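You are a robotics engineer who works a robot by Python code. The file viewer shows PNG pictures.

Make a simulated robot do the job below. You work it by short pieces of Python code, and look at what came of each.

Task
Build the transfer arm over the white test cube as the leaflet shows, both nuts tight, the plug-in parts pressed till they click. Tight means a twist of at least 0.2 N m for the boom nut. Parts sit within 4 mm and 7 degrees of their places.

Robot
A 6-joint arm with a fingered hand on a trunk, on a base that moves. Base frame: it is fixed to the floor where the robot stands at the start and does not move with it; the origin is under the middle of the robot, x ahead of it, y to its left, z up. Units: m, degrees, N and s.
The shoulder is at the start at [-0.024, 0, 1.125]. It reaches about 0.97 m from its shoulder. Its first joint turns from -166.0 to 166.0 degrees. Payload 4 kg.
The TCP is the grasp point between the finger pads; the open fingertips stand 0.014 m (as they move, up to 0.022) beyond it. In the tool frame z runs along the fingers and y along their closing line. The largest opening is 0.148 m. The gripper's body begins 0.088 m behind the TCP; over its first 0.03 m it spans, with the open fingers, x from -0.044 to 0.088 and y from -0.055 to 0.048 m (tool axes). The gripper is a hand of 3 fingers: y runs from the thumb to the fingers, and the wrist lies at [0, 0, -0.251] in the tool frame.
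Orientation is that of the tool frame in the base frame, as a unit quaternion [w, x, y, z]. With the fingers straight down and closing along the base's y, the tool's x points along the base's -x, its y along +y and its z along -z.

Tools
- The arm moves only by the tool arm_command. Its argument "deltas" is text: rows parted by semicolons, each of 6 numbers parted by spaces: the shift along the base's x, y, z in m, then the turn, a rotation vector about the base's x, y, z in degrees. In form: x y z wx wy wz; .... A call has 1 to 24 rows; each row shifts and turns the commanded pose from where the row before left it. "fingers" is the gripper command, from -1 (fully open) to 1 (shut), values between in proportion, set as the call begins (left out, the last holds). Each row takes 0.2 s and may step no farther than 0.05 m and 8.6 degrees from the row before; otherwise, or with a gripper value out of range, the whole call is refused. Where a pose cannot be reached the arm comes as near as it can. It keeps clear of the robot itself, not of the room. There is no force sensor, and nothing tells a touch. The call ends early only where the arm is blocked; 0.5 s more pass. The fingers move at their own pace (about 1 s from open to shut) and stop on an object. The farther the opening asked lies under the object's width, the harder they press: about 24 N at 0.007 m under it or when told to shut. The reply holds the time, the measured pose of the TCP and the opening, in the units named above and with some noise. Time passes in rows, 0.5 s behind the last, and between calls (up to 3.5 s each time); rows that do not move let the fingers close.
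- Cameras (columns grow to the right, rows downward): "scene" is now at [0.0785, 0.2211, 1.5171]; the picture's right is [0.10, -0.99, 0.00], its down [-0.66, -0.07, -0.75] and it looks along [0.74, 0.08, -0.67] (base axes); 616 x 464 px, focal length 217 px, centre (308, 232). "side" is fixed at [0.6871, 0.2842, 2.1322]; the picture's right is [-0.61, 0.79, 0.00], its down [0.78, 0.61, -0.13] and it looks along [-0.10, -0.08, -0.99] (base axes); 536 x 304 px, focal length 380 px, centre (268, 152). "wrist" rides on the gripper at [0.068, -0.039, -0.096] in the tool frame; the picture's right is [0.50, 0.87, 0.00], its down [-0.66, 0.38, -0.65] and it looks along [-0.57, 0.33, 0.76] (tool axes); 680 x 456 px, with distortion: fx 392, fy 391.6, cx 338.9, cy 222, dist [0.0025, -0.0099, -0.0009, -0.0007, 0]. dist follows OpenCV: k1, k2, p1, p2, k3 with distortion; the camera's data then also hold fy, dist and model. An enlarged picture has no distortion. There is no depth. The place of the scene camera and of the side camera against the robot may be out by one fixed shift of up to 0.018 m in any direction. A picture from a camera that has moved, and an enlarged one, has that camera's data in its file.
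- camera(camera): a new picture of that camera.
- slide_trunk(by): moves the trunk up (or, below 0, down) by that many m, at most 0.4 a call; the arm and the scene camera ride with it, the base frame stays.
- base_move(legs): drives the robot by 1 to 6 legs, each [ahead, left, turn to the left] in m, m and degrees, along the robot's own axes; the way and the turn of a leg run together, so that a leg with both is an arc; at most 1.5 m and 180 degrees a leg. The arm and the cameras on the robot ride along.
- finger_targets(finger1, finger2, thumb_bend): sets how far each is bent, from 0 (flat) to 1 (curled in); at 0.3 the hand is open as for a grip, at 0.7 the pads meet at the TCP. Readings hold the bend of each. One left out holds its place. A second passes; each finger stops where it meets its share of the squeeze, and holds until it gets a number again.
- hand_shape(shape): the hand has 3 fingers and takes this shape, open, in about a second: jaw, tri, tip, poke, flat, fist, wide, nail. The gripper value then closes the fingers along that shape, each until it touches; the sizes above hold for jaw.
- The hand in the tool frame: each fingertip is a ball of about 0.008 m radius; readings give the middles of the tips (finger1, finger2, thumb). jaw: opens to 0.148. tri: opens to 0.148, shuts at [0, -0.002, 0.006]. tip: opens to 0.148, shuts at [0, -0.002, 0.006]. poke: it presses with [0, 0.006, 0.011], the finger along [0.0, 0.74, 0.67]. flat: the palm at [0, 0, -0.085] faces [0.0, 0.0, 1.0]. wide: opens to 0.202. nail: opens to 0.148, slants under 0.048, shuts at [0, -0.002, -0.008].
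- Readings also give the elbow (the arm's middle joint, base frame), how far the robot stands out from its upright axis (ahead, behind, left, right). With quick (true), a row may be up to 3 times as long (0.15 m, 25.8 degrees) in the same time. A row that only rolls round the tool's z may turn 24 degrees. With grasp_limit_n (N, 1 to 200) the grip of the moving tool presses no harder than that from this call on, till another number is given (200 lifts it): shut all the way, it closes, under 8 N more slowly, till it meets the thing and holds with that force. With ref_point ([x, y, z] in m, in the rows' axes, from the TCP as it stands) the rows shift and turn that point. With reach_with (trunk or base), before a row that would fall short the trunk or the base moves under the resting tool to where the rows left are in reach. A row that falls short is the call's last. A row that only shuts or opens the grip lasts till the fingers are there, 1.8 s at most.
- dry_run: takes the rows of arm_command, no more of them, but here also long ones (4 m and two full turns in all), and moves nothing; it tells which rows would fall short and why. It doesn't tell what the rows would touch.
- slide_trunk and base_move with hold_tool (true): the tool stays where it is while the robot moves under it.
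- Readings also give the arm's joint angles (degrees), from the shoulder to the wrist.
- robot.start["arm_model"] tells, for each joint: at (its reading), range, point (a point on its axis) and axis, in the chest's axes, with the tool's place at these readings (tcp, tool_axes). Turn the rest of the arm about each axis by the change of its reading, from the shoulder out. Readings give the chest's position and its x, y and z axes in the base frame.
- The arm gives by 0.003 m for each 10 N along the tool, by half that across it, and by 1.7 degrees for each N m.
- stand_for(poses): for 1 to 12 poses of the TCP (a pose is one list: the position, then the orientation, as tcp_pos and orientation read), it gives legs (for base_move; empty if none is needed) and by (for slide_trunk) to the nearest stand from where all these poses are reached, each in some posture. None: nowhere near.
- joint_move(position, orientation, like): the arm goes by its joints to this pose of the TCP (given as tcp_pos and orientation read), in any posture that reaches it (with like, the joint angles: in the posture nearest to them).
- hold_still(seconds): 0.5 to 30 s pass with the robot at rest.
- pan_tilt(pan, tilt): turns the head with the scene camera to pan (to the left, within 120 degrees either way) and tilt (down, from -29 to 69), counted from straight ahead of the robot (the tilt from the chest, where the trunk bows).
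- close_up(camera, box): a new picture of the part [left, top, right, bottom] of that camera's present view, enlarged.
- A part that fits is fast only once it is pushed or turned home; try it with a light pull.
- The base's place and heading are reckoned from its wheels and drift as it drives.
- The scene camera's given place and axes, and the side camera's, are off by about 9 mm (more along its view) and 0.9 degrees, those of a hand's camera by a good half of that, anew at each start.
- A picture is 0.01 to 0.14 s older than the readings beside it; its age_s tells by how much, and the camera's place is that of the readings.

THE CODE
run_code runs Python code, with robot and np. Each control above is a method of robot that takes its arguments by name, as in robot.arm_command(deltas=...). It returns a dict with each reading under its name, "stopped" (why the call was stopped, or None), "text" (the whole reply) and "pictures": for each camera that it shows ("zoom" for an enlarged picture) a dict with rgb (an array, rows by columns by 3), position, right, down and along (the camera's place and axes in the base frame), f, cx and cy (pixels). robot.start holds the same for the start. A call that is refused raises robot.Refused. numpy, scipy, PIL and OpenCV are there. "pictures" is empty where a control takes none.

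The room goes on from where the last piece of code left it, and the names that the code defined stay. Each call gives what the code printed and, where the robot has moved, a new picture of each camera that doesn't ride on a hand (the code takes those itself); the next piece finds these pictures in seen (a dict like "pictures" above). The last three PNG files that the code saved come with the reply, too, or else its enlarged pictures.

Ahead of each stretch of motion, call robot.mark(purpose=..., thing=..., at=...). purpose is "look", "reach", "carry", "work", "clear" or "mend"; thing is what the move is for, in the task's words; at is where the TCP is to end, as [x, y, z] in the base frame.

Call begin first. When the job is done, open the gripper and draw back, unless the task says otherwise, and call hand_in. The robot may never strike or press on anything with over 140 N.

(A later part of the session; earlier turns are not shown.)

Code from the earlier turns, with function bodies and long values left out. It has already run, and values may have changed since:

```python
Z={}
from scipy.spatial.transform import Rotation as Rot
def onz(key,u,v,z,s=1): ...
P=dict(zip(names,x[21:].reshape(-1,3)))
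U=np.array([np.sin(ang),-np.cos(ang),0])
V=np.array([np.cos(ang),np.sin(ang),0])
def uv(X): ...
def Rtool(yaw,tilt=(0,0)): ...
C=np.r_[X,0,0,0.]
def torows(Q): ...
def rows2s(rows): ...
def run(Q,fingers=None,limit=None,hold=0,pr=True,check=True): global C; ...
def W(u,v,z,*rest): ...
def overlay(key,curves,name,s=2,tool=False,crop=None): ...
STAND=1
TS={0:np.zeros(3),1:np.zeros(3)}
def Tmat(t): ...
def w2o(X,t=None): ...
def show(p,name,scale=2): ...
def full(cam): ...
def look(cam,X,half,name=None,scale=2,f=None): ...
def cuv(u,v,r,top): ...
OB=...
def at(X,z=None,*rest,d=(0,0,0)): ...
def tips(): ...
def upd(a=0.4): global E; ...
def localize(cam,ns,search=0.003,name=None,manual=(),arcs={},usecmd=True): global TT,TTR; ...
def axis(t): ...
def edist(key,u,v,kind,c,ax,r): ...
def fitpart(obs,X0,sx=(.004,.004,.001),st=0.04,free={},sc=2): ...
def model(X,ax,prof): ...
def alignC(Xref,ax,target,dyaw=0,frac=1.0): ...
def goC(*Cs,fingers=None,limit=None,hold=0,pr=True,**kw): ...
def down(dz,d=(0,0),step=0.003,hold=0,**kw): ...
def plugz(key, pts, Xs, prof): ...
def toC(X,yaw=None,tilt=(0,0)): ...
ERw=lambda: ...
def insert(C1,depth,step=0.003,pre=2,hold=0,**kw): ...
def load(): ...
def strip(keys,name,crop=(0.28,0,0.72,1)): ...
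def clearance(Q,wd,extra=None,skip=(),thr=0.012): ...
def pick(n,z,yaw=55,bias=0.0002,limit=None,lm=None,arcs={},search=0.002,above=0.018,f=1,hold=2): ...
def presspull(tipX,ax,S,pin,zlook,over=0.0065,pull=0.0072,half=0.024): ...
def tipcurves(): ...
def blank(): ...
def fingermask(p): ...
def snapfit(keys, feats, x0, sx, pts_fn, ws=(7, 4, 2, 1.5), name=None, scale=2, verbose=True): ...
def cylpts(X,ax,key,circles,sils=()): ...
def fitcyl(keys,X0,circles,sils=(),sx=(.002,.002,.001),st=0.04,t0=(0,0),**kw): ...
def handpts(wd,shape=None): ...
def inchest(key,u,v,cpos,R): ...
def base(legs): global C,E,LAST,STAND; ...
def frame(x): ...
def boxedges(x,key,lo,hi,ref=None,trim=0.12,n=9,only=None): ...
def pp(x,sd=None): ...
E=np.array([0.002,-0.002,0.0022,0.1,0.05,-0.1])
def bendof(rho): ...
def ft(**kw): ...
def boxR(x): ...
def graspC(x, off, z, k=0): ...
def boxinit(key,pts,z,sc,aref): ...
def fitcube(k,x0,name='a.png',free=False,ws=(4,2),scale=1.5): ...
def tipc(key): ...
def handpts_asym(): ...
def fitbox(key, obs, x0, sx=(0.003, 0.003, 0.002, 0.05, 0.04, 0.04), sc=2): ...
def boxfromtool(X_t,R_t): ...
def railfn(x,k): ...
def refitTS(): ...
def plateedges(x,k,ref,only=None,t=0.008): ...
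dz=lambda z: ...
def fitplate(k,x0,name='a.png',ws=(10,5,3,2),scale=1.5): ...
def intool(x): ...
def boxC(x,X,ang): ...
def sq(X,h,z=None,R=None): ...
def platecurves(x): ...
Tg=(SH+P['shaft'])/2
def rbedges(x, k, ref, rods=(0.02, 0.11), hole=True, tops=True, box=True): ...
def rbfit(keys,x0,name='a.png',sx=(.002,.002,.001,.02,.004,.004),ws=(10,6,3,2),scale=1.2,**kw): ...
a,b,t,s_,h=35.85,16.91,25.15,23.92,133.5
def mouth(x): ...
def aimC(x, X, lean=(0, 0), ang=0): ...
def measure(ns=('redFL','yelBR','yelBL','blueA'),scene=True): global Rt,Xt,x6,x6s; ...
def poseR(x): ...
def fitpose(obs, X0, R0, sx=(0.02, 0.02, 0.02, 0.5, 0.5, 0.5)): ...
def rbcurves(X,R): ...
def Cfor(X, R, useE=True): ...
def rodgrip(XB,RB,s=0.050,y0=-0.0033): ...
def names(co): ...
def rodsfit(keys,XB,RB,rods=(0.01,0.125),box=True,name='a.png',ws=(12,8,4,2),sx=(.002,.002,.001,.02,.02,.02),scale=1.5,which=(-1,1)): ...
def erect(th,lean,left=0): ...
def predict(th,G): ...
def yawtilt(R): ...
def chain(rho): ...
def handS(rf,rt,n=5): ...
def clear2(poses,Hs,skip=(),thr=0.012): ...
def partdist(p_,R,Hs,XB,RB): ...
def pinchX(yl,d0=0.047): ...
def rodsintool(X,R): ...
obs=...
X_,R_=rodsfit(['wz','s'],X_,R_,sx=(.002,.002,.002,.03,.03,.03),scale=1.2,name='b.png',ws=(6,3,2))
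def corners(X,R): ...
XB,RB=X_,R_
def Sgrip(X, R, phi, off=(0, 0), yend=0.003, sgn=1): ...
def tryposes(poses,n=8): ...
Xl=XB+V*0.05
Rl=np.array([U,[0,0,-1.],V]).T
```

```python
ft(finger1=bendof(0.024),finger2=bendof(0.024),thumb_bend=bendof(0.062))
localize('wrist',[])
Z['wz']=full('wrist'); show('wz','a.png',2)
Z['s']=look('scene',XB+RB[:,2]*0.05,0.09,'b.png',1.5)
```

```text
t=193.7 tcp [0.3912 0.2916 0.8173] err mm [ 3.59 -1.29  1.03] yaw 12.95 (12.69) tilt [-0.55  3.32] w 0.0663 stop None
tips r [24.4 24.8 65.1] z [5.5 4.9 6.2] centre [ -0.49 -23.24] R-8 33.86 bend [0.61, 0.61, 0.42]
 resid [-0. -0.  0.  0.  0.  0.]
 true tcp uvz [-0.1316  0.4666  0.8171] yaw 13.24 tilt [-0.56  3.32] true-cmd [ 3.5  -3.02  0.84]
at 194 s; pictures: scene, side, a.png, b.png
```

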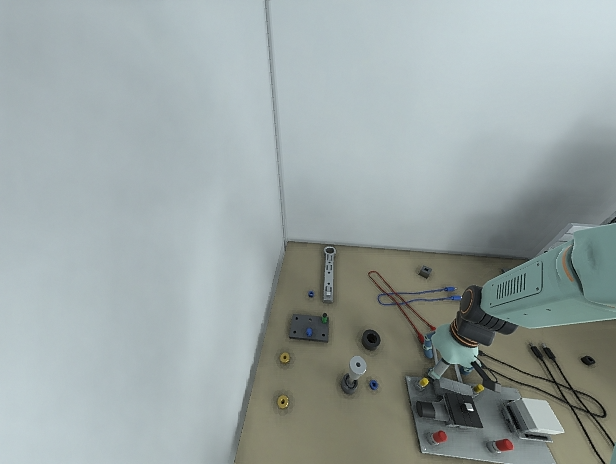

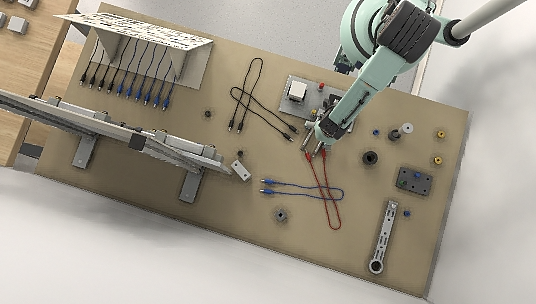

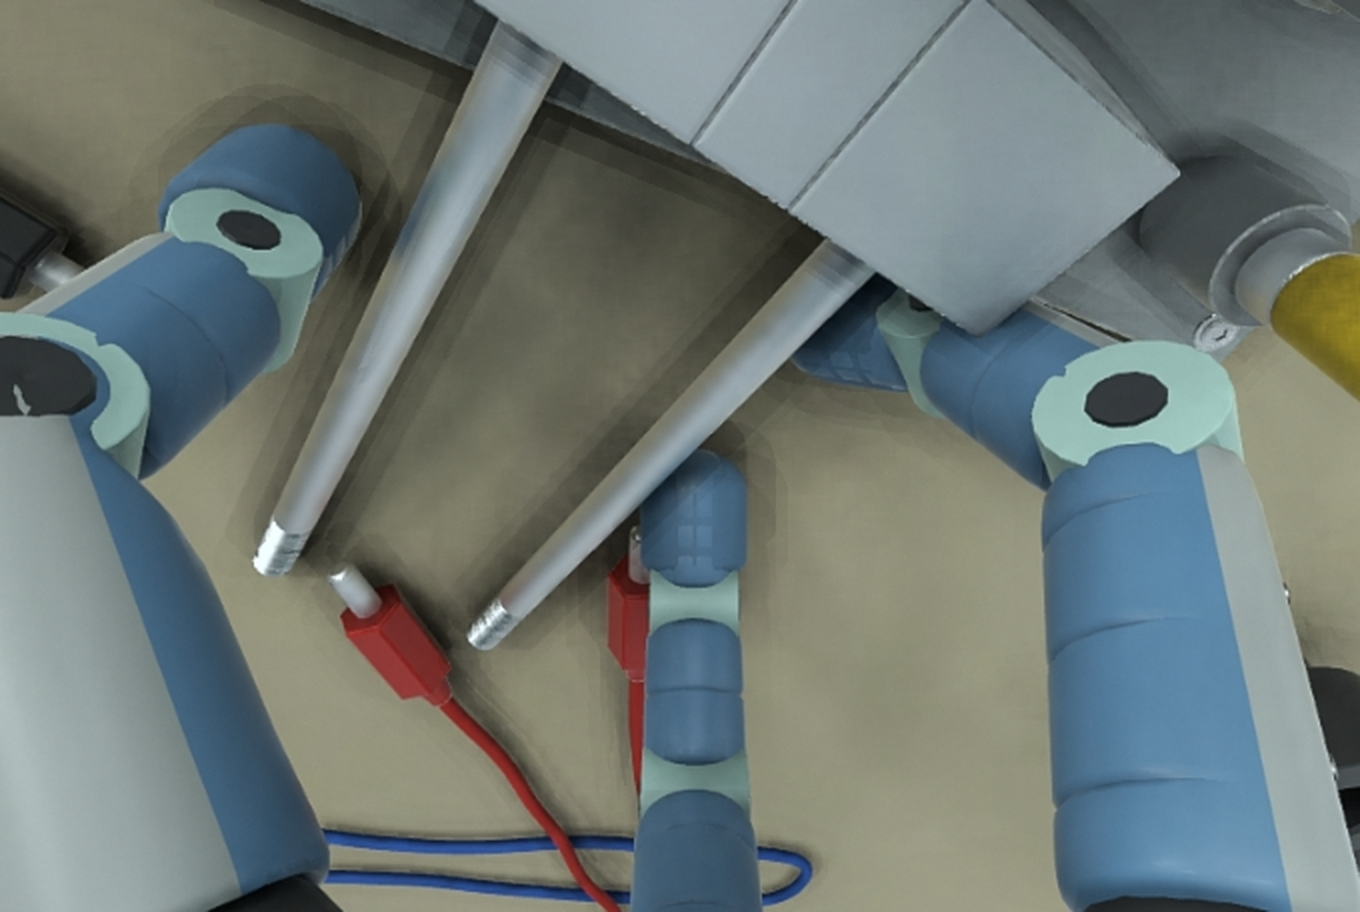

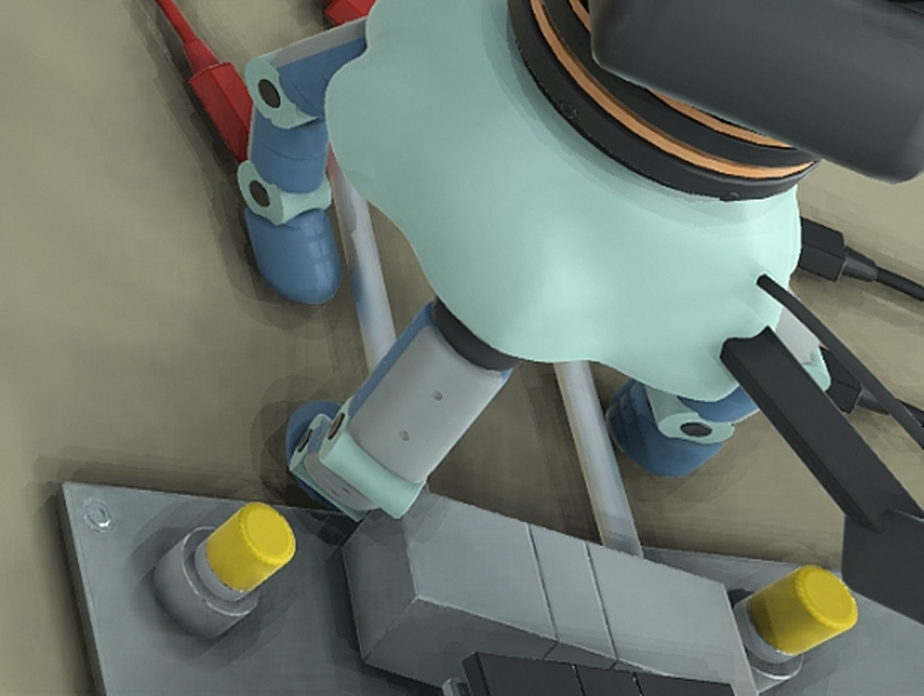

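```python
obs=[('wz',1181,172,2,(-a,-b,-t)),('wz',977,335,2,(-a,-b,0)),('wz',269,562,2,(s_,0,h)),('wz',481,638,2,(-s_,0,h)),('wz',530,45,2,(s_,0,0),(s_,0,100)),('wz',830,280,2,(-s_,0,0),(-s_,0,100)),('wz',478,0,2,(a,-b,0),(-a,-b,0)),
     ('s',416,598,1.5,(-a,-b,-t)),('s',363,662,1.5,(-a,b,-t)),('s',343,548,1.5,(-a,b,0)),('s',722,582,1.5,(a,-b,0))]
X_,R_=fitpose(obs,XB,RB)
X_,R_=rodsfit(['wz'],X_,R_,sx=(.001,.001,.0007,.01,.01,.01),scale=1.5,name='b.png',ws=(5,3,2)); rodsintool(X_,R_); corners(X_,R_)
XB,RB=X_,R_
HD=RB[:,2].copy(); HD[2]=0; HD/=np.linalg.norm(HD); LD=np.cross(HD,[0,0,1.])
Rp=Rot.from_rotvec(-LD*np.radians(5)).as_matrix()@np.array([-HD,-LD,[0,0,-1.]]).T
def pinch2(d0,y,zr): return XB+RB@[-0.02392,0,d0]-Rp@[0,y,zr]
for d0 in (0.048,0.052,0.056):
    Xp=pinch2(d0,0.0005,0.0035); print(d0,uv(Xp-TT)*1e3,clear2([(Xp,Rp)],handS(0.0245,0.065),skip=('lying',)),partdist(Xp,Rp,handS(0.0245,0.065,9),XB,RB))
```

```text
resid [-1.6  1.8  1.2  1.8  2.4  1.4 -1.5 -0.5 -0.2  2.7 -0.6  1.1  0.5  0.1  0.9 -0.   1.8  1.   3.2]
 snap n [103] median px 0.23
 top uvz [-0.1173  0.4188  0.8273] long [ 0.982 -0.191 -0.004] rods [ 0.188  0.969 -0.16 ] elev -9.2 sd [0.1  0.14 0.28] [0.56 0.3  0.12]
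-1 [[18.0, 1.9, -4.9], [0.0, 0.8, -3.1], [-18.0, -0.3, -1.3]] d0 44.9
1 [[18.0, -46.1, -4.4], [0.0, -47.2, -2.6], [-18.0, -48.2, -0.8]] d0 47.8
phi 95.8 tips [[20.8, 12.8, 5.5], [-20.9, 13.3, 4.9], [-0.2, -65.1, 6.2]]
[[-0.1531, 0.423, 0.8108], [-0.1578, 0.3986, 0.8148], [-0.1566, 0.4039, 0.8482]] tip [-0.1157  0.5527  0.8061]
[[-0.0827, 0.4093, 0.8104], [-0.0874, 0.3849, 0.8145], [-0.0863, 0.3902, 0.8478]] tip [-0.0687  0.5436  0.8059]
0.048 [0.3969 3.4765 6.085 ] {'redplugs': 1.8, 'table': 5.3} {'block': [2.1, 61.6, 36.0, 59.6], 'rodL': [0.1, -0.2, 53.0, 79.1], 'rodR': [47.7, 47.6, 5.8, 77.9]}
0.052 [1.1491 7.3528 5.4459] {'redplugs': -1.1, 'table': 4.7} {'block': [4.7, 65.6, 40.0, 59.2], 'rodL': [0.1, -0.2, 53.0, 79.1], 'rodR': [47.7, 47.6, 5.8, 76.6]}
0.056 [ 1.9013 11.2291  4.8068] {'redplugs': -3.6, 'table': 4.0} {'block': [7.8, 69.6, 43.9, 59.0], 'rodL': [0.1, -0.2, 53.0, 79.1], 'rodR': [47.7, 47.6, 5.8, 75.5]}
at 194 s; pictures: b.png
```

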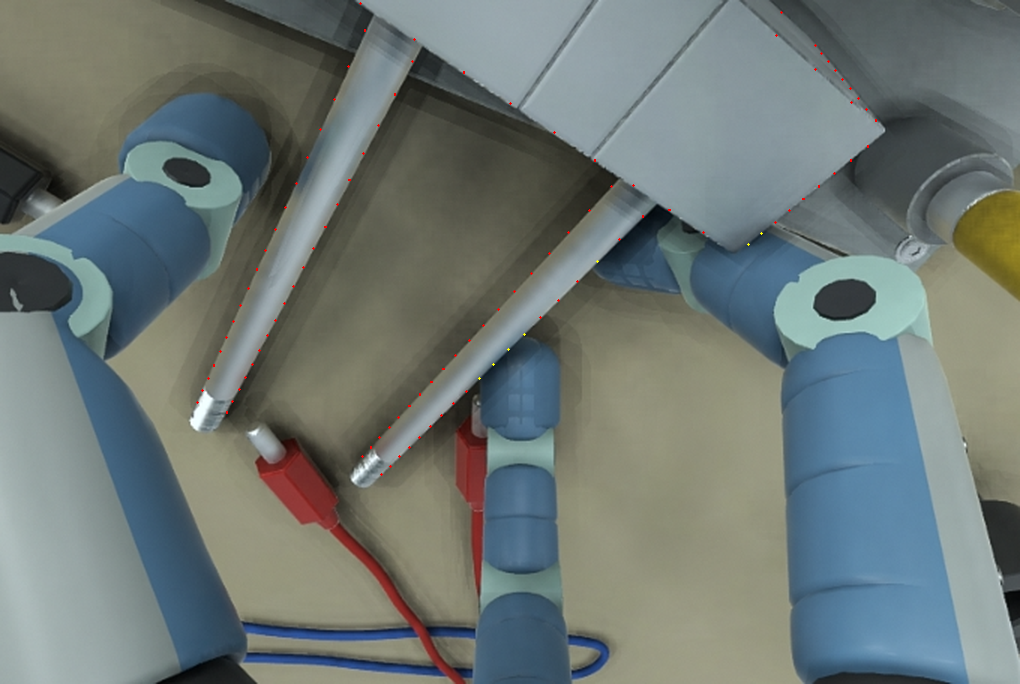

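```python
Xp=pinch2(0.048,0.001,0.0038); C1=Cfor(Xp,Rp)
run(np.array([C,C+(C1-C)*0.6,C1]))
ft(thumb_bend=bendof(0.050))
localize('wrist',[])
Z['wz']=full('wrist')
X_,R_=rodsfit(['wz'],XB,RB,sx=(.003,.002,.002,.03,.03,.03),scale=1.5,name='b.png',ws=(16,10,5,3,2)); rodsintool(X_,R_); corners(X_,R_)
```

```text
t=194.6 tcp [0.394  0.2916 0.824 ] err mm [ 2.88 -1.65  1.32] yaw 9.29 (9.27) tilt [-1.13  4.91] w 0.0652 stop None
t=195.6 tcp [0.394  0.2912 0.8243] err mm [ 2.91 -2.05  1.58] yaw 9.35 (9.27) tilt [-1.11  4.86] w 0.055 stop None
tips r [26.3 26.  52.2] z [5.6 6.1 5.9] centre [  0.18 -15.2 ] R-8 29.0 bend [0.6, 0.6, 0.47]
 resid [-0. -0.  0.  0.  0.  0.]
 true tcp uvz [-0.1312  0.4695  0.824 ] yaw 9.64 tilt [-1.13  4.86] true-cmd [ 2.79 -2.74  1.37]
 snap n [96] median px 0.23
 top uvz [-0.122   0.4202  0.8266] long [ 0.981 -0.192 -0.007] rods [ 0.188  0.969 -0.161] elev -9.3 sd [0.12 0.16 0.33] [0.96 0.4  0.18]
-1 [[18.0, 5.4, 3.4], [0.0, 5.5, 4.8], [-18.0, 5.5, 6.1]] d0 46.8
1 [[18.0, -42.4, 4.0], [0.0, -42.4, 5.4], [-18.0, -42.3, 6.7]] d0 46.7
phi 94.3 tips [[21.7, 14.9, 5.6], [-21.2, 15.0, 6.1], [0.1, -52.2, 5.9]]
[[-0.1578, 0.4244, 0.8102], [-0.1625, 0.4, 0.8143], [-0.1612, 0.4053, 0.8476]] tip [-0.1204  0.5541  0.8053]
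[[-0.0874, 0.4106, 0.8097], [-0.0922, 0.3863, 0.8137], [-0.0909, 0.3916, 0.8471]] tip [-0.0734  0.5449  0.8049]
at 196 s; pictures: scene, side, b.png
```

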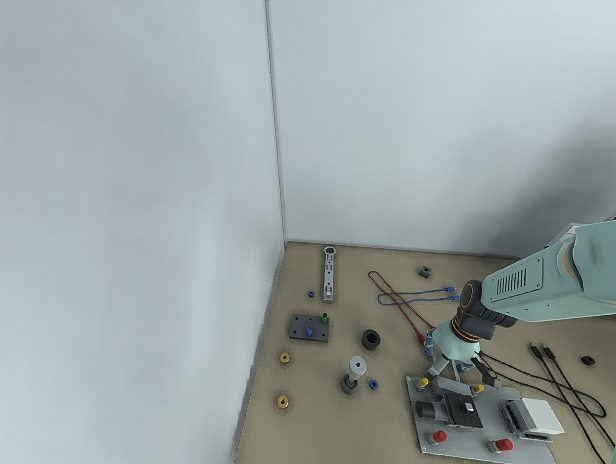

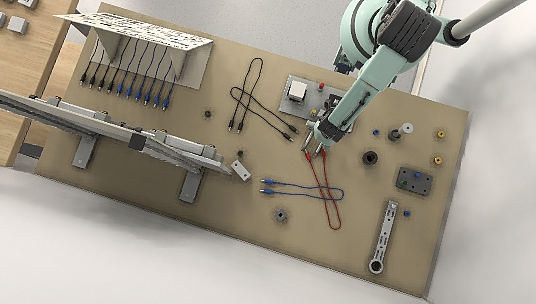

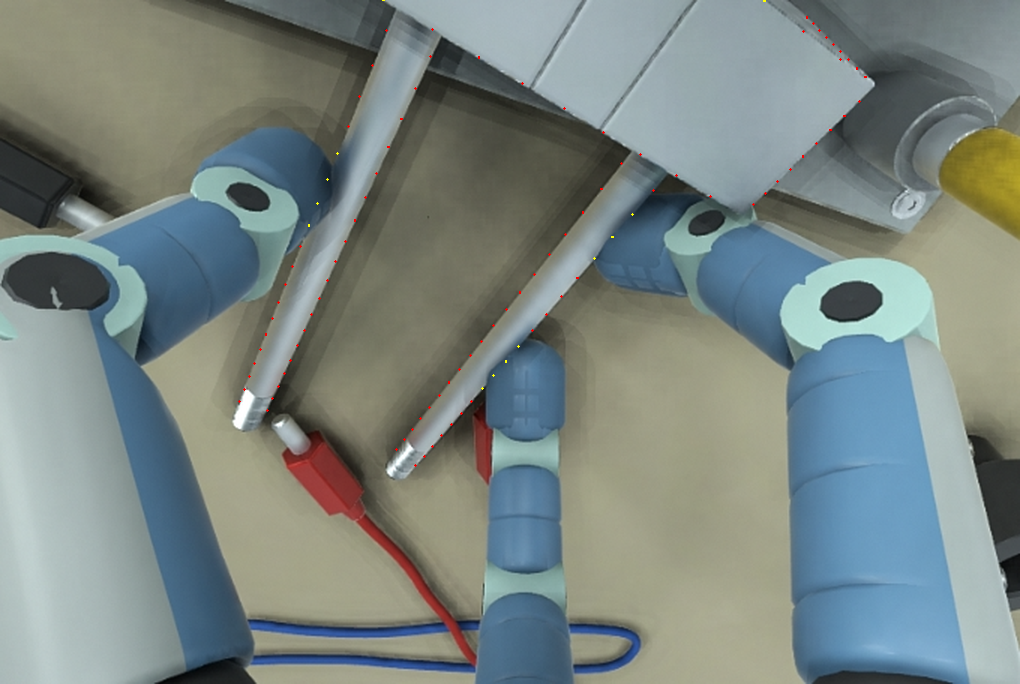

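```python
XB,RB=X_,R_; XBt=TTR.T@(XB-TT); RBt=TTR.T@RB
def movepart(X,R):
    Rn=R@RBt.T; return Cfor(X-Rn@XBt,Rn)
Eo=XB+RB@[0,0.01691,0]
def pose1(dth,d,dz_):
    Rr=Rot.from_rotvec(LD*np.radians(dth)).as_matrix(); return Eo+Rr@(XB-Eo)+HD*d+[0,0,dz_],Rr@RB
run(np.array([C]+[movepart(*pose1(*p_)) for p_ in [(3,0.002,0),(7,0.006,0.001),(10,0.010,0.004),(12,0.012,0.006)]]))
localize('wrist',[])
Z['wz']=full('wrist')
X_,R_=rodsfit(['wz'],TT+TTR@XBt,TTR@RBt,sx=(.003,.003,.004,.05,.05,.03),scale=1.5,name='b.png',ws=(20,12,6,3,2)); rodsintool(X_,R_); corners(X_,R_)
Z['s']=look('scene',X_+R_[:,2]*0.03,0.08); overlay('s',rbcurves(X_,R_),'a.png',1.5)
```

```text
t=196.9 tcp [0.4007 0.2923 0.8402] err mm [ 1.72 -2.32  1.58] yaw 9.35 (9.24) tilt [ 0.96 -6.8 ] w 0.0454 stop None
 resid [0. 0. 0. 0. 0. 0.]
 true tcp uvz [-0.1298  0.4767  0.8401] yaw 9.63 tilt [ 0.99 -6.8 ] true-cmd [ 2.2  -2.86  1.47]
 snap n [75] median px 0.46
 top uvz [-0.1211  0.431   0.8213] long [ 0.987 -0.163 -0.016] rods [ 0.16   0.981 -0.11 ] elev -6.3 sd [0.2  0.46 0.54] [1.13 0.71 0.22]
-1 [[18.0, 7.5, 19.5], [0.0, 8.1, 23.7], [-18.0, 8.7, 27.9]] d0 47.1
1 [[18.0, -40.4, 20.2], [0.0, -39.8, 24.4], [-18.0, -39.1, 28.7]] d0 45.6
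phi 103.2 tips [[21.4, 7.6, 5.1], [-21.4, 10.1, 5.3], [0.0, -49.3, 6.0]]
[[-0.157, 0.435, 0.8051], [-0.161, 0.4104, 0.8079], [-0.1599, 0.4139, 0.8415]] tip [-0.1233  0.5658  0.8071]
[[-0.0863, 0.4234, 0.8039], [-0.0903, 0.3987, 0.8067], [-0.0892, 0.4023, 0.8403]] tip [-0.0761  0.5581  0.8063]
at 197 s; pictures: scene, side, b.png, a.png
```

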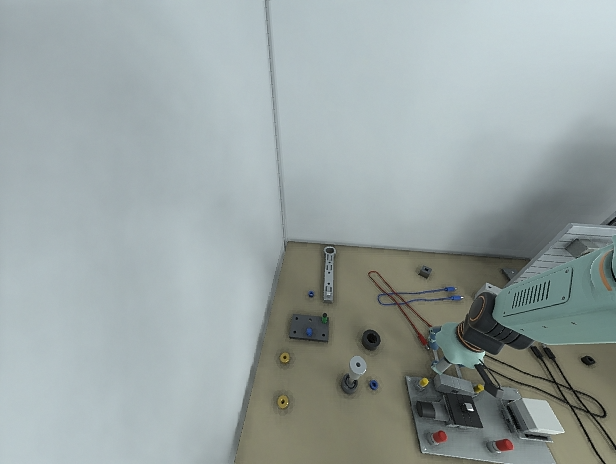

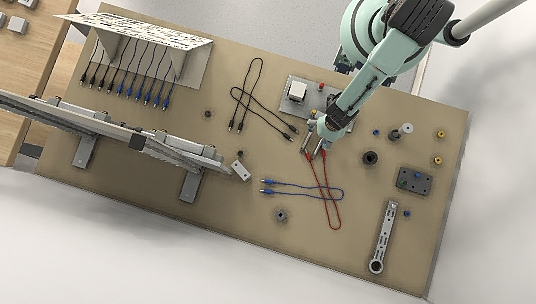

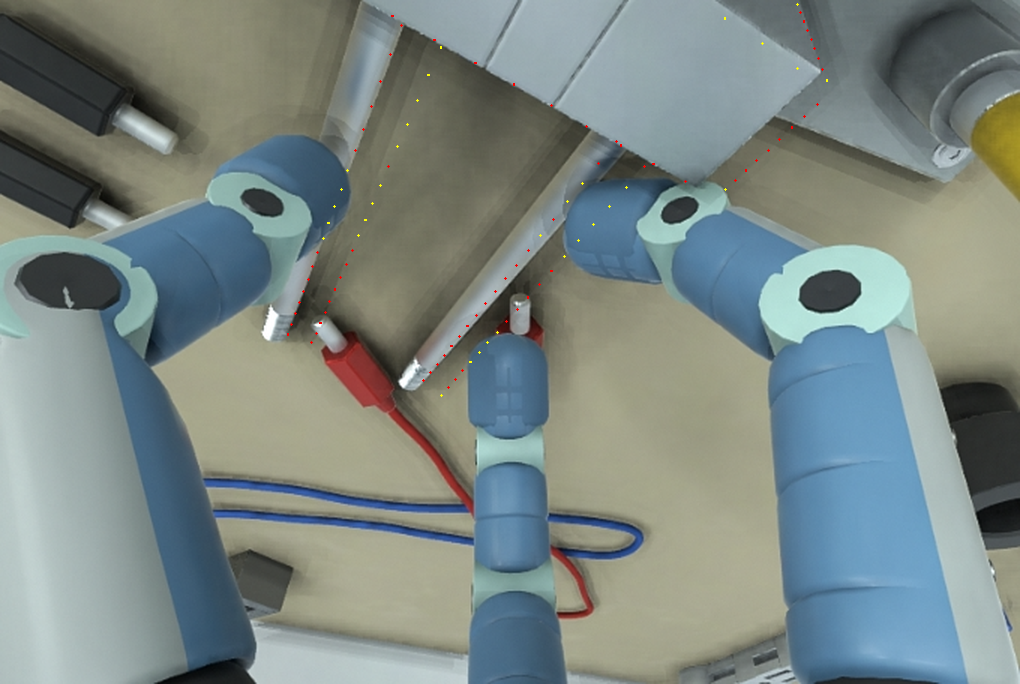

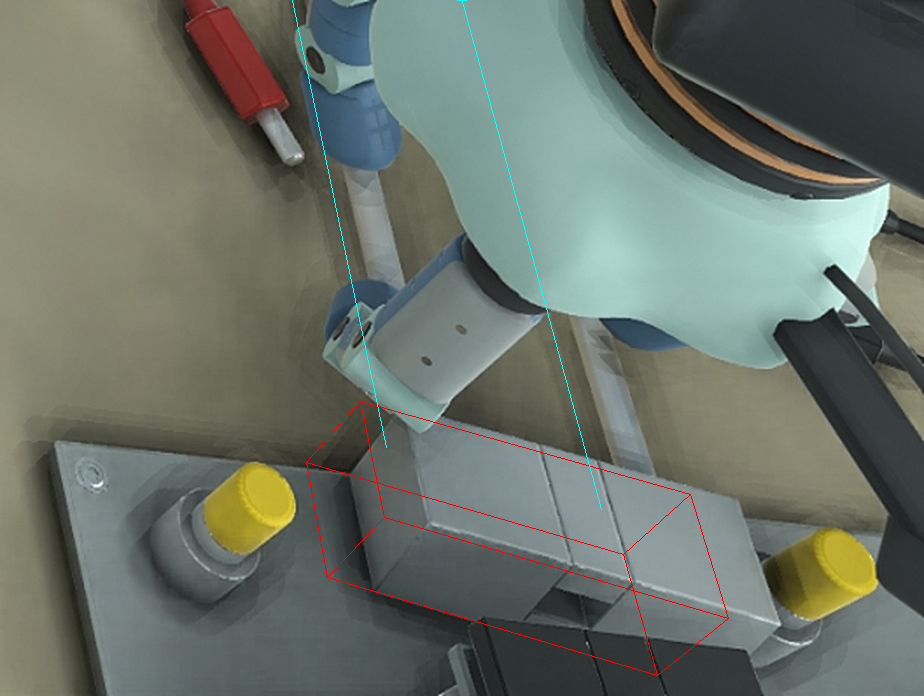

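```python
obs=[('wz',820,71,1.5,(-a,-b,-t)),('wz',692,185,1.5,(-a,-b,0)),('wz',275,334,1.5,(s_,0,h)),('wz',409,382,1.5,(-s_,0,h)),('wz',380,20,1.5,(s_,0,0),(s_,0,100)),('wz',598,150,1.5,(-s_,0,0),(-s_,0,100)),
     ('s',429,523,1.5,(-a,-b,-t)),('s',376,590,1.5,(-a,b,-t)),('s',350,475,1.5,(-a,b,0)),('s',738,498,1.5,(a,-b,0)),('s',780,624,1.5,(a,-b,-t))]
X_,R_=fitpose(obs,XB,RB)
X_,R_=rodsfit(['wz'],X_,R_,sx=(.001,.001,.0005,.005,.005,.005),scale=1.5,name='b.png',ws=(5,3,2)); corners(X_,R_)
XB,RB=X_,R_
print({k:[(np.round(uv(np.r_[c,tp]),4).tolist(),r_) for c,r_,tp in OB[k]] for k in ('yelBR','yelBL')})
for nm,X in (('yelBL',P['yelBL']),('yelBR',P['yelBR'])): OB[nm]=[(X[:2].copy(),0.0062,0.860),(X[:2].copy(),0.009,0.8305)]
HD=RB[:,2].copy(); HD[2]=0; HD/=np.linalg.norm(HD); LD=np.cross(HD,[0,0,1.])
for dv,du in ((0,0),(0.01,-0.005),(0.02,-0.005),(0.03,0)):
  for phi in (58,65):
    X=XB+V*dv+U*du; p_,R=Sgrip(X,RB,phi,off=(-0.002,0.001),yend=0.001)
    po=p_-RB[:,0]*0.003
    print(dv,du,phi,'closed',clear2([(p_,R)],handS(0.013,0.077,9),skip=('lying',),thr=0.006),'open',clear2([(po,R)],handS(0.014,0.086,9),skip=('lying',),thr=0.006))
Z['d']=look('side',XB+RB[:,2]*0.06,0.12,'a.png',2.2)
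```

```text
resid [-3.5  2.   0.8  2.7  0.9  1.  -0.5 -0.4  1.4  0.4  0.3  1.7 -0.8  2.7 -0.2  2.9 -0.1  2.5  0.6  0.9]
 snap n [79] median px 0.14
 top uvz [-0.1141  0.4267  0.8267] long [ 0.987 -0.163  0.002] rods [ 0.162  0.974 -0.159] elev -9.1 sd [0.14 0.16 0.3 ] [0.27 0.23 0.14]
[[-0.1499, 0.4299, 0.81], [-0.1539, 0.4054, 0.814], [-0.1531, 0.4107, 0.8473]] tip [-0.1161  0.5607  0.8055]
[[-0.0791, 0.4182, 0.8101], [-0.0832, 0.3937, 0.8141], [-0.0824, 0.399, 0.8475]] tip [-0.0689  0.5528  0.8056]
{'yelBR': [([-0.0704, 0.4103, 0.8597], 0.0062)], 'yelBL': [([-0.1941, 0.4104, 0.8598], 0.0062)]}
0 0 58 closed {'yelBR': -11.7, 'baseplate': 3.5} open {'yelBL': 5.0, 'yelBR': -12.9, 'baseplate': 3.1}
0 0 65 closed {'yelBR': -11.7, 'baseplate': 4.8} open {'yelBL': 3.8, 'yelBR': -13.3, 'baseplate': 4.6}
0.01 -0.005 58 closed {'yelBR': -5.4} open {'yelBL': 4.1, 'yelBR': -7.6}
0.01 -0.005 65 closed {'yelBL': 4.1, 'yelBR': -5.5} open {'yelBL': 1.3, 'yelBR': -7.5}
0.02 -0.005 58 closed {'yelBR': 3.1} open {'yelBR': 0.7}
0.02 -0.005 65 closed {'yelBR': 3.0} open {'yelBR': 0.6}
0.03 0 58 closed {} open {}
0.03 0 65 closed {} open {}
at 197 s; pictures: b.png, a.png
```

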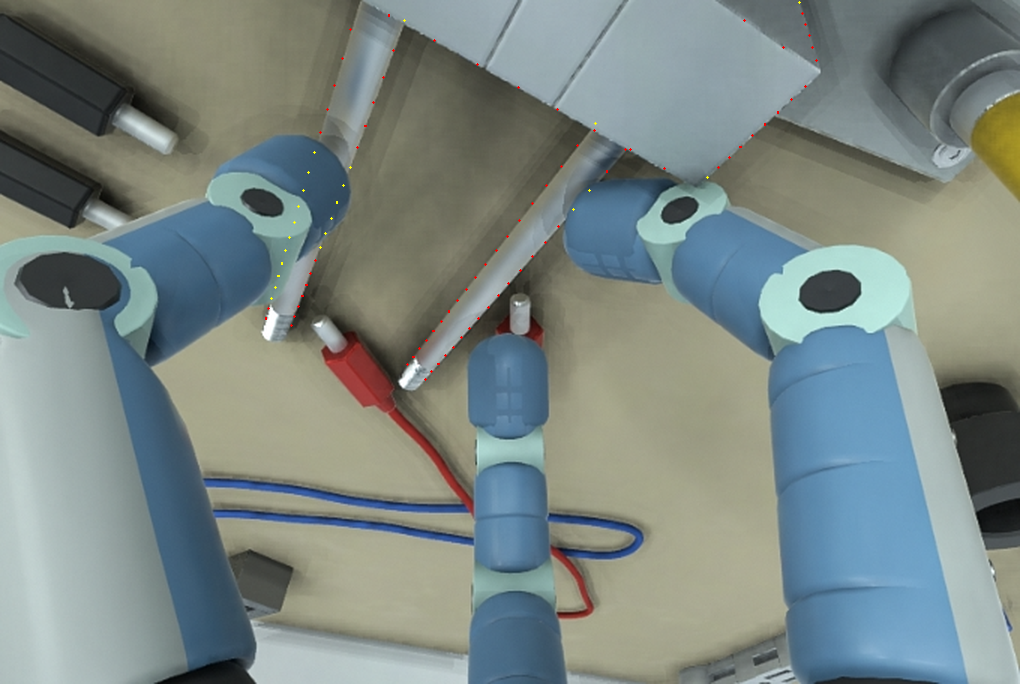

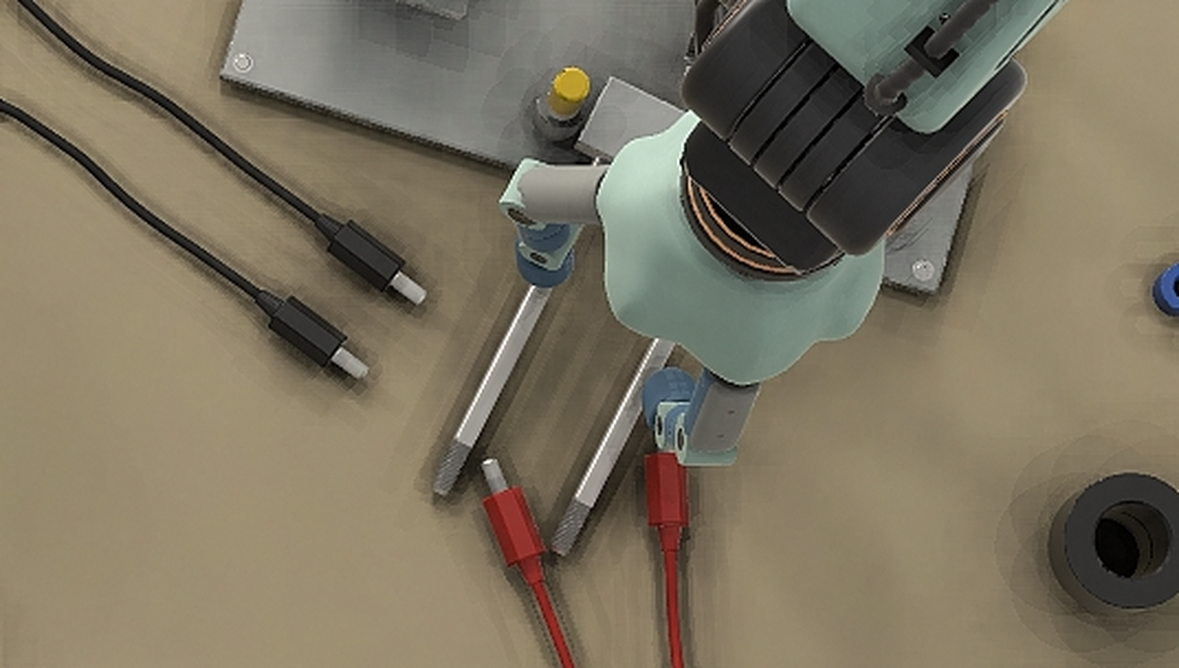

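```python
for nm,pts in [('L',[(652,403),(668,458),(668,520)]),('R',[(489,462),(503,495),(527,562),(538,590)])]: print(nm,[np.round(uv(onz('d',u,v,0.809,2.2)),4)[:2].tolist() for u,v in pts])
OB['redplugs']=sum([cuv(-0.140-0.0003*i,0.507+0.001*i,0.003,0.812) for i in (0,5,10)],[])+sum([cuv(-0.140-0.0003*i,0.507+0.001*i,0.0065,0.8155) for i in (18,26,34)],[])+cuv(-0.083,0.541,0.003,0.812)+cuv(-0.094,0.553,0.007,0.816)+cuv(-0.105,0.565,0.007,0.816)
for rf in (0.016,0.019,0.023):
  for lean in (6,9):
    Rp=Rot.from_rotvec(-LD*np.radians(lean)).as_matrix()@np.array([-HD,-LD,[0,0,-1.]]).T
    for d0 in (0.036,0.040,0.044):
        Xp=pinch2(d0,rf/2-0.012,0.003); Xq=Xp
        print(rf,lean,d0,clear2([(Xp,Rp)],handS(rf,0.068,9),skip=('lying',),thr=0.008),partdist(Xp+LD*0.002,Rp,handS(rf,0.068,9),XB,RB)['block'][0])
blank()
```

```text
L [[-0.1334, 0.5007], [-0.1445, 0.5182], [-0.1508, 0.5397]]
R [[-0.0835, 0.5388], [-0.0917, 0.5488], [-0.1069, 0.5694], [-0.1135, 0.5779]]
0.016 6 0.036 {'redplugs': 7.6, 'table': 6.4} -2.0
0.016 6 0.04 {'redplugs': 4.9, 'table': 5.8} -0.1
0.016 6 0.044 {'redplugs': 2.2, 'table': 5.2} 2.3
0.016 9 0.036 {'redplugs': 6.1, 'table': 5.7} -1.6
0.016 9 0.04 {'redplugs': 3.7, 'table': 5.1} 0.5
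0.016 9 0.044 {'redplugs': 1.2, 'table': 4.4} 3.1
0.019 6 0.036 {'redplugs': 6.4, 'table': 6.2} -3.2
0.019 6 0.04 {'redplugs': 3.7, 'table': 5.5} -1.4
0.019 6 0.044 {'redplugs': 0.9, 'table': 4.9} 0.9
0.019 9 0.036 {'redplugs': 5.1, 'table': 5.3} -2.9
0.019 9 0.04 {'redplugs': 2.5, 'table': 4.7} -0.8
0.019 9 0.044 {'redplugs': -0.0, 'table': 4.0} 1.7
0.023 6 0.036 {'redplugs': 4.7, 'table': 5.8} -4.8
0.023 6 0.04 {'redplugs': 1.9, 'table': 5.2} -3.0
0.023 6 0.044 {'redplugs': -0.9, 'table': 4.5} -1.0
0.023 9 0.036 {'redplugs': 3.5, 'table': 4.7} -4.6
0.023 9 0.04 {'redplugs': 0.8, 'table': 4.1} -2.6
0.023 9 0.044 {'redplugs': -1.9, 'table': 3.5} -0.2
at 197 s; pictures: n.png
```

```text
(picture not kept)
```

```python
Rp=Rot.from_rotvec(-LD*np.radians(8)).as_matrix()@np.array([-HD,-LD,[0,0,-1.]]).T
ft(finger1=bendof(0.016),finger2=bendof(0.016),thumb_bend=bendof(0.066))
localize('wrist',[])
Ca=Cfor(pinch2(0.042,-0.0055,0.003),Rp); Cb=Cfor(pinch2(0.041,-0.003,0.003),Rp)
C0=Ca.copy(); C0[2]=C[2]-0.001
Q=np.array([C,C+(C0-C)*0.5,C0,Ca+[0,0,0.005,0,0,0],Ca,Cb]); print(np.round(Q,3))
run(Q); tips()
localize('wrist',[])
Z['wz']=full('wrist')
X_,R_=rodsfit(['wz'],XB,RB,sx=(.002,.002,.0007,.005,.005,.02),scale=1.5,name='b.png',ws=(12,6,3,2)); rodsintool(X_,R_); corners(X_,R_)
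```

```text
t=197.9 tcp [0.4006 0.292  0.8398] err mm [ 1.59 -2.62  1.18] yaw 9.39 (9.24) tilt [ 0.93 -6.74] w 0.0643 stop None
tips r [18.  18.6 69.6] z [5.6 6.3 5.3] centre [ -0.48 -28.76] R-8 32.85 bend [0.65, 0.65, 0.4]
 resid [0. 0. 0. 0. 0. 0.]
 true tcp uvz [-0.1297  0.4766  0.8399] yaw 9.67 tilt [ 0.97 -6.73] true-cmd [ 2.13 -3.03  1.24]
[[ 0.399  0.295  0.839  9.238  0.793 -6.8  ]
 [ 0.396  0.297  0.838 10.1   -0.443  0.492]
 [ 0.393  0.299  0.838 10.962 -1.679  7.784]
 [ 0.393  0.299  0.827 10.962 -1.679  7.784]
 [ 0.393  0.299  0.822 10.962 -1.679  7.784]
 [ 0.393  0.297  0.822 10.962 -1.679  7.784]]
t=199.1 tcp [0.3949 0.2928 0.8237] err mm [ 2.25 -4.05  1.76] yaw 11.17 (10.96) tilt [-1.53  7.74] w 0.0646 stop None
tips r [18.  18.6 69.6] z [5.6 6.3 5.3] centre [ -0.48 -28.76] R-8 32.85 bend [0.65, 0.65, 0.39]
 resid [0. 0. 0. 0. 0. 0.]
 true tcp uvz [-0.1333  0.4718  0.8232] yaw 11.46 tilt [-1.56  7.74] true-cmd [ 2.69 -3.53  1.29]
 snap n [105] median px 0.24
 top uvz [-0.1137  0.428   0.8274] long [ 0.986 -0.164  0.002] rods [ 0.162  0.974 -0.16 ] elev -9.2 sd [0.11 0.12 0.24] [0.27 0.23 0.1 ]
-1 [[18.0, -2.6, 1.9], [0.0, -2.6, 2.3], [-18.0, -2.6, 2.7]] d0 40.2
1 [[18.0, -50.4, 1.8], [0.0, -50.4, 2.2], [-18.0, -50.5, 2.6]] d0 40.3
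phi 91.3 tips [[15.8, 8.7, 5.6], [-16.3, 8.9, 6.3], [0.5, -69.6, 5.3]]
[[-0.1495, 0.4313, 0.8106], [-0.1536, 0.4068, 0.8147], [-0.1527, 0.4121, 0.848]] tip [-0.1156  0.562   0.806 ]
[[-0.0788, 0.4195, 0.8108], [-0.0828, 0.395, 0.8148], [-0.082, 0.4003, 0.8482]] tip [-0.0685  0.5541  0.8061]
at 199 s; pictures: scene, side, b.png
```

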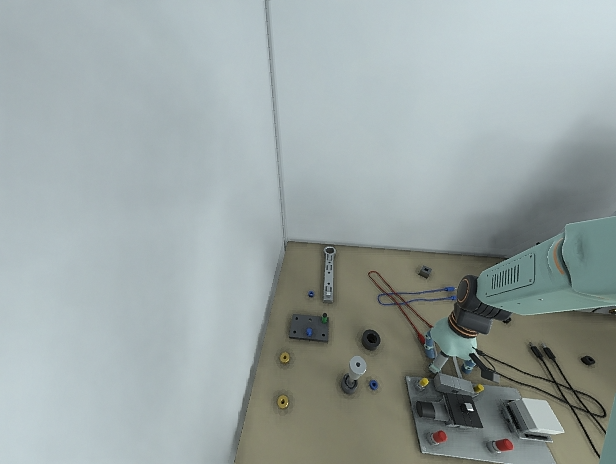

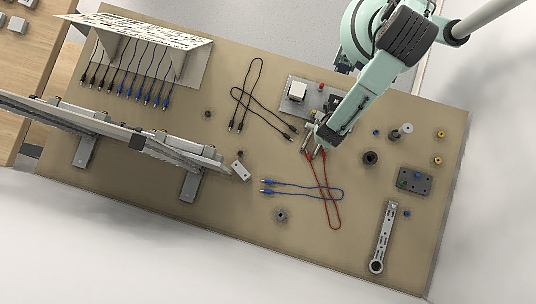

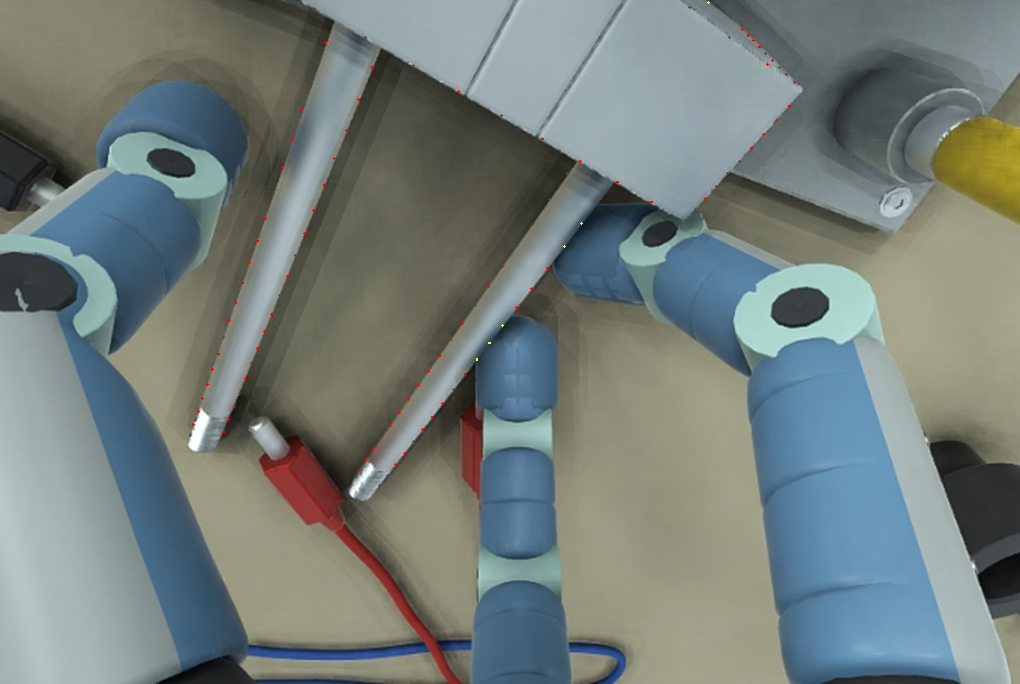

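```python
XB,RB=X_,R_
ft(thumb_bend=bendof(0.046))
localize('wrist',[])
Z['wz']=full('wrist')
X_,R_=rodsfit(['wz'],XB-LD*0.006,RB,sx=(.003,.003,.003,.04,.04,.03),scale=1.5,name='b.png',ws=(20,12,6,3,2)); rodsintool(X_,R_); corners(X_,R_)
```

```text
t=200.2 tcp [0.395  0.2927 0.8234] err mm [ 2.27 -4.08  1.45] yaw 11.18 (10.96) tilt [-1.43  7.73] w 0.0523 stop None
tips r [19.3 19.9 54.5] z [6.3 7.3 6.8] centre [ -0.55 -19.55] R-8 26.95 bend [0.64, 0.64, 0.47]
 resid [0. 0. 0. 0. 0. 0.]
 true tcp uvz [-0.1333  0.4718  0.823 ] yaw 11.47 tilt [-1.47  7.72] true-cmd [ 2.73 -3.54  1.09]
 snap n [97] median px 0.24
 top uvz [-0.1186  0.4287  0.828 ] long [ 0.989 -0.148  0.018] rods [ 0.148  0.976 -0.162] elev -9.3 sd [0.13 0.18 0.35] [1.2  0.52 0.19]
-1 [[18.0, 2.7, 1.6], [0.0, 2.9, 2.0], [-18.0, 3.1, 2.5]] d0 40.8
1 [[18.0, -45.1, 0.6], [0.0, -44.9, 1.0], [-18.0, -44.7, 1.5]] d0 40.2
phi 91.4 tips [[15.5, 11.5, 6.3], [-16.0, 11.8, 7.3], [-1.0, -54.5, 6.8]]
[[-0.1542, 0.4313, 0.8107], [-0.1579, 0.4067, 0.8147], [-0.1577, 0.4122, 0.8481]] tip [-0.1224  0.5625  0.806 ]
[[-0.0832, 0.4207, 0.8119], [-0.087, 0.3961, 0.816], [-0.0868, 0.4016, 0.8494]] tip [-0.0751  0.5554  0.8068]
at 200 s; pictures: scene, side, b.png
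```

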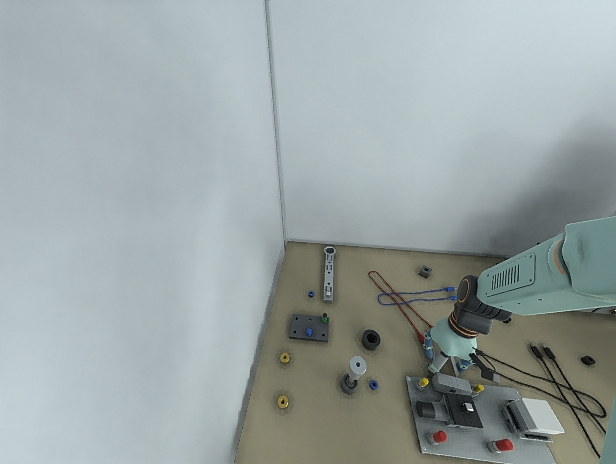

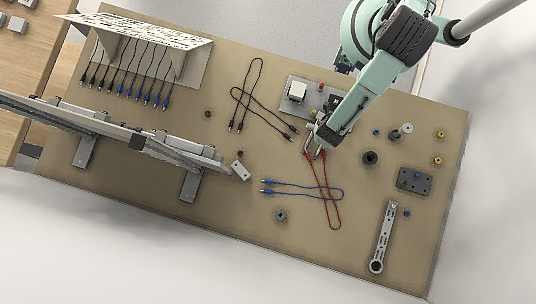

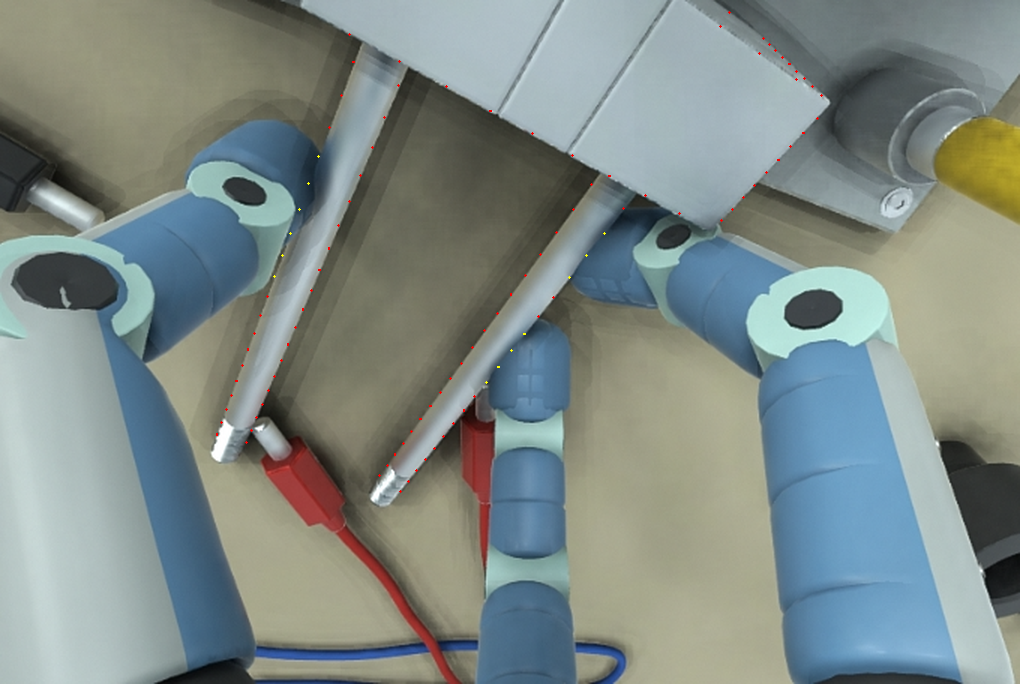

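```python
XB,RB=X_,R_; XBt=TTR.T@(XB-TT); RBt=TTR.T@RB
HD=RB[:,2].copy(); HD[2]=0; HD/=np.linalg.norm(HD); LD=np.cross(HD,[0,0,1.])
Eo=XB+RB@[0,0.01691,0]
def pose1(dth,d,dz_):
    Rr=Rot.from_rotvec(LD*np.radians(dth)).as_matrix(); return Eo+Rr@(XB-Eo)+(V+0.1*U)*d+[0,0,dz_],Rr@RB
run(np.array([C]+[movepart(*pose1(*p_)) for p_ in [(3,0.0005,0),(6.5,0.003,0),(9,0.009,0.0003),(9,0.018,0.0007),(9,0.024,0.001)]]))
localize('wrist',[])
Z['wz']=full('wrist')
X_,R_=rodsfit(['wz'],TT+TTR@XBt,TTR@RBt,sx=(.003,.003,.004,.05,.05,.03),scale=1.5,name='b.png',ws=(20,12,6,3,2)); rodsintool(X_,R_); corners(X_,R_)
Z['s']=look('scene',X_+R_[:,2]*0.03,0.08); overlay('s',rbcurves(X_,R_),'a.png',1.5)
```

```text
t=201.6 tcp [0.4159 0.2994 0.8305] err mm [ 2.23 -3.1   0.98] yaw 11.19 (10.96) tilt [ 0.26 -0.92] w 0.0523 stop None
 resid [-0.  0.  0.  0.  0.  0.]
 true tcp uvz [-0.1315  0.4934  0.8302] yaw 11.48 tilt [ 0.27 -0.92] true-cmd [ 2.54 -3.28  0.73]
 snap n [97] median px 0.26
 top uvz [-0.1169  0.4498  0.8283] long [ 0.989 -0.149  0.021] rods [0.149 0.989 0.009] elev 0.5 sd [0.12 0.17 0.31] [1.09 0.5  0.12]
-1 [[18.0, 2.7, 2.0], [0.0, 3.0, 2.1], [-18.0, 3.2, 2.2]] d0 41.0
1 [[18.0, -45.1, 0.9], [0.0, -44.9, 1.1], [-18.0, -44.6, 1.2]] d0 40.4
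phi 90.5 tips [[15.5, 11.5, 6.3], [-14.0, 12.3, 6.2], [-1.0, -54.5, 6.8]]
[[-0.152, 0.4553, 0.8107], [-0.1558, 0.4304, 0.8104], [-0.1565, 0.4302, 0.8442]] tip [-0.1207  0.5854  0.8289]
[[-0.0811, 0.4446, 0.8121], [-0.0849, 0.4197, 0.8119], [-0.0856, 0.4195, 0.8457]] tip [-0.0734  0.5783  0.8299]
at 202 s; pictures: scene, side, b.png, a.png
```

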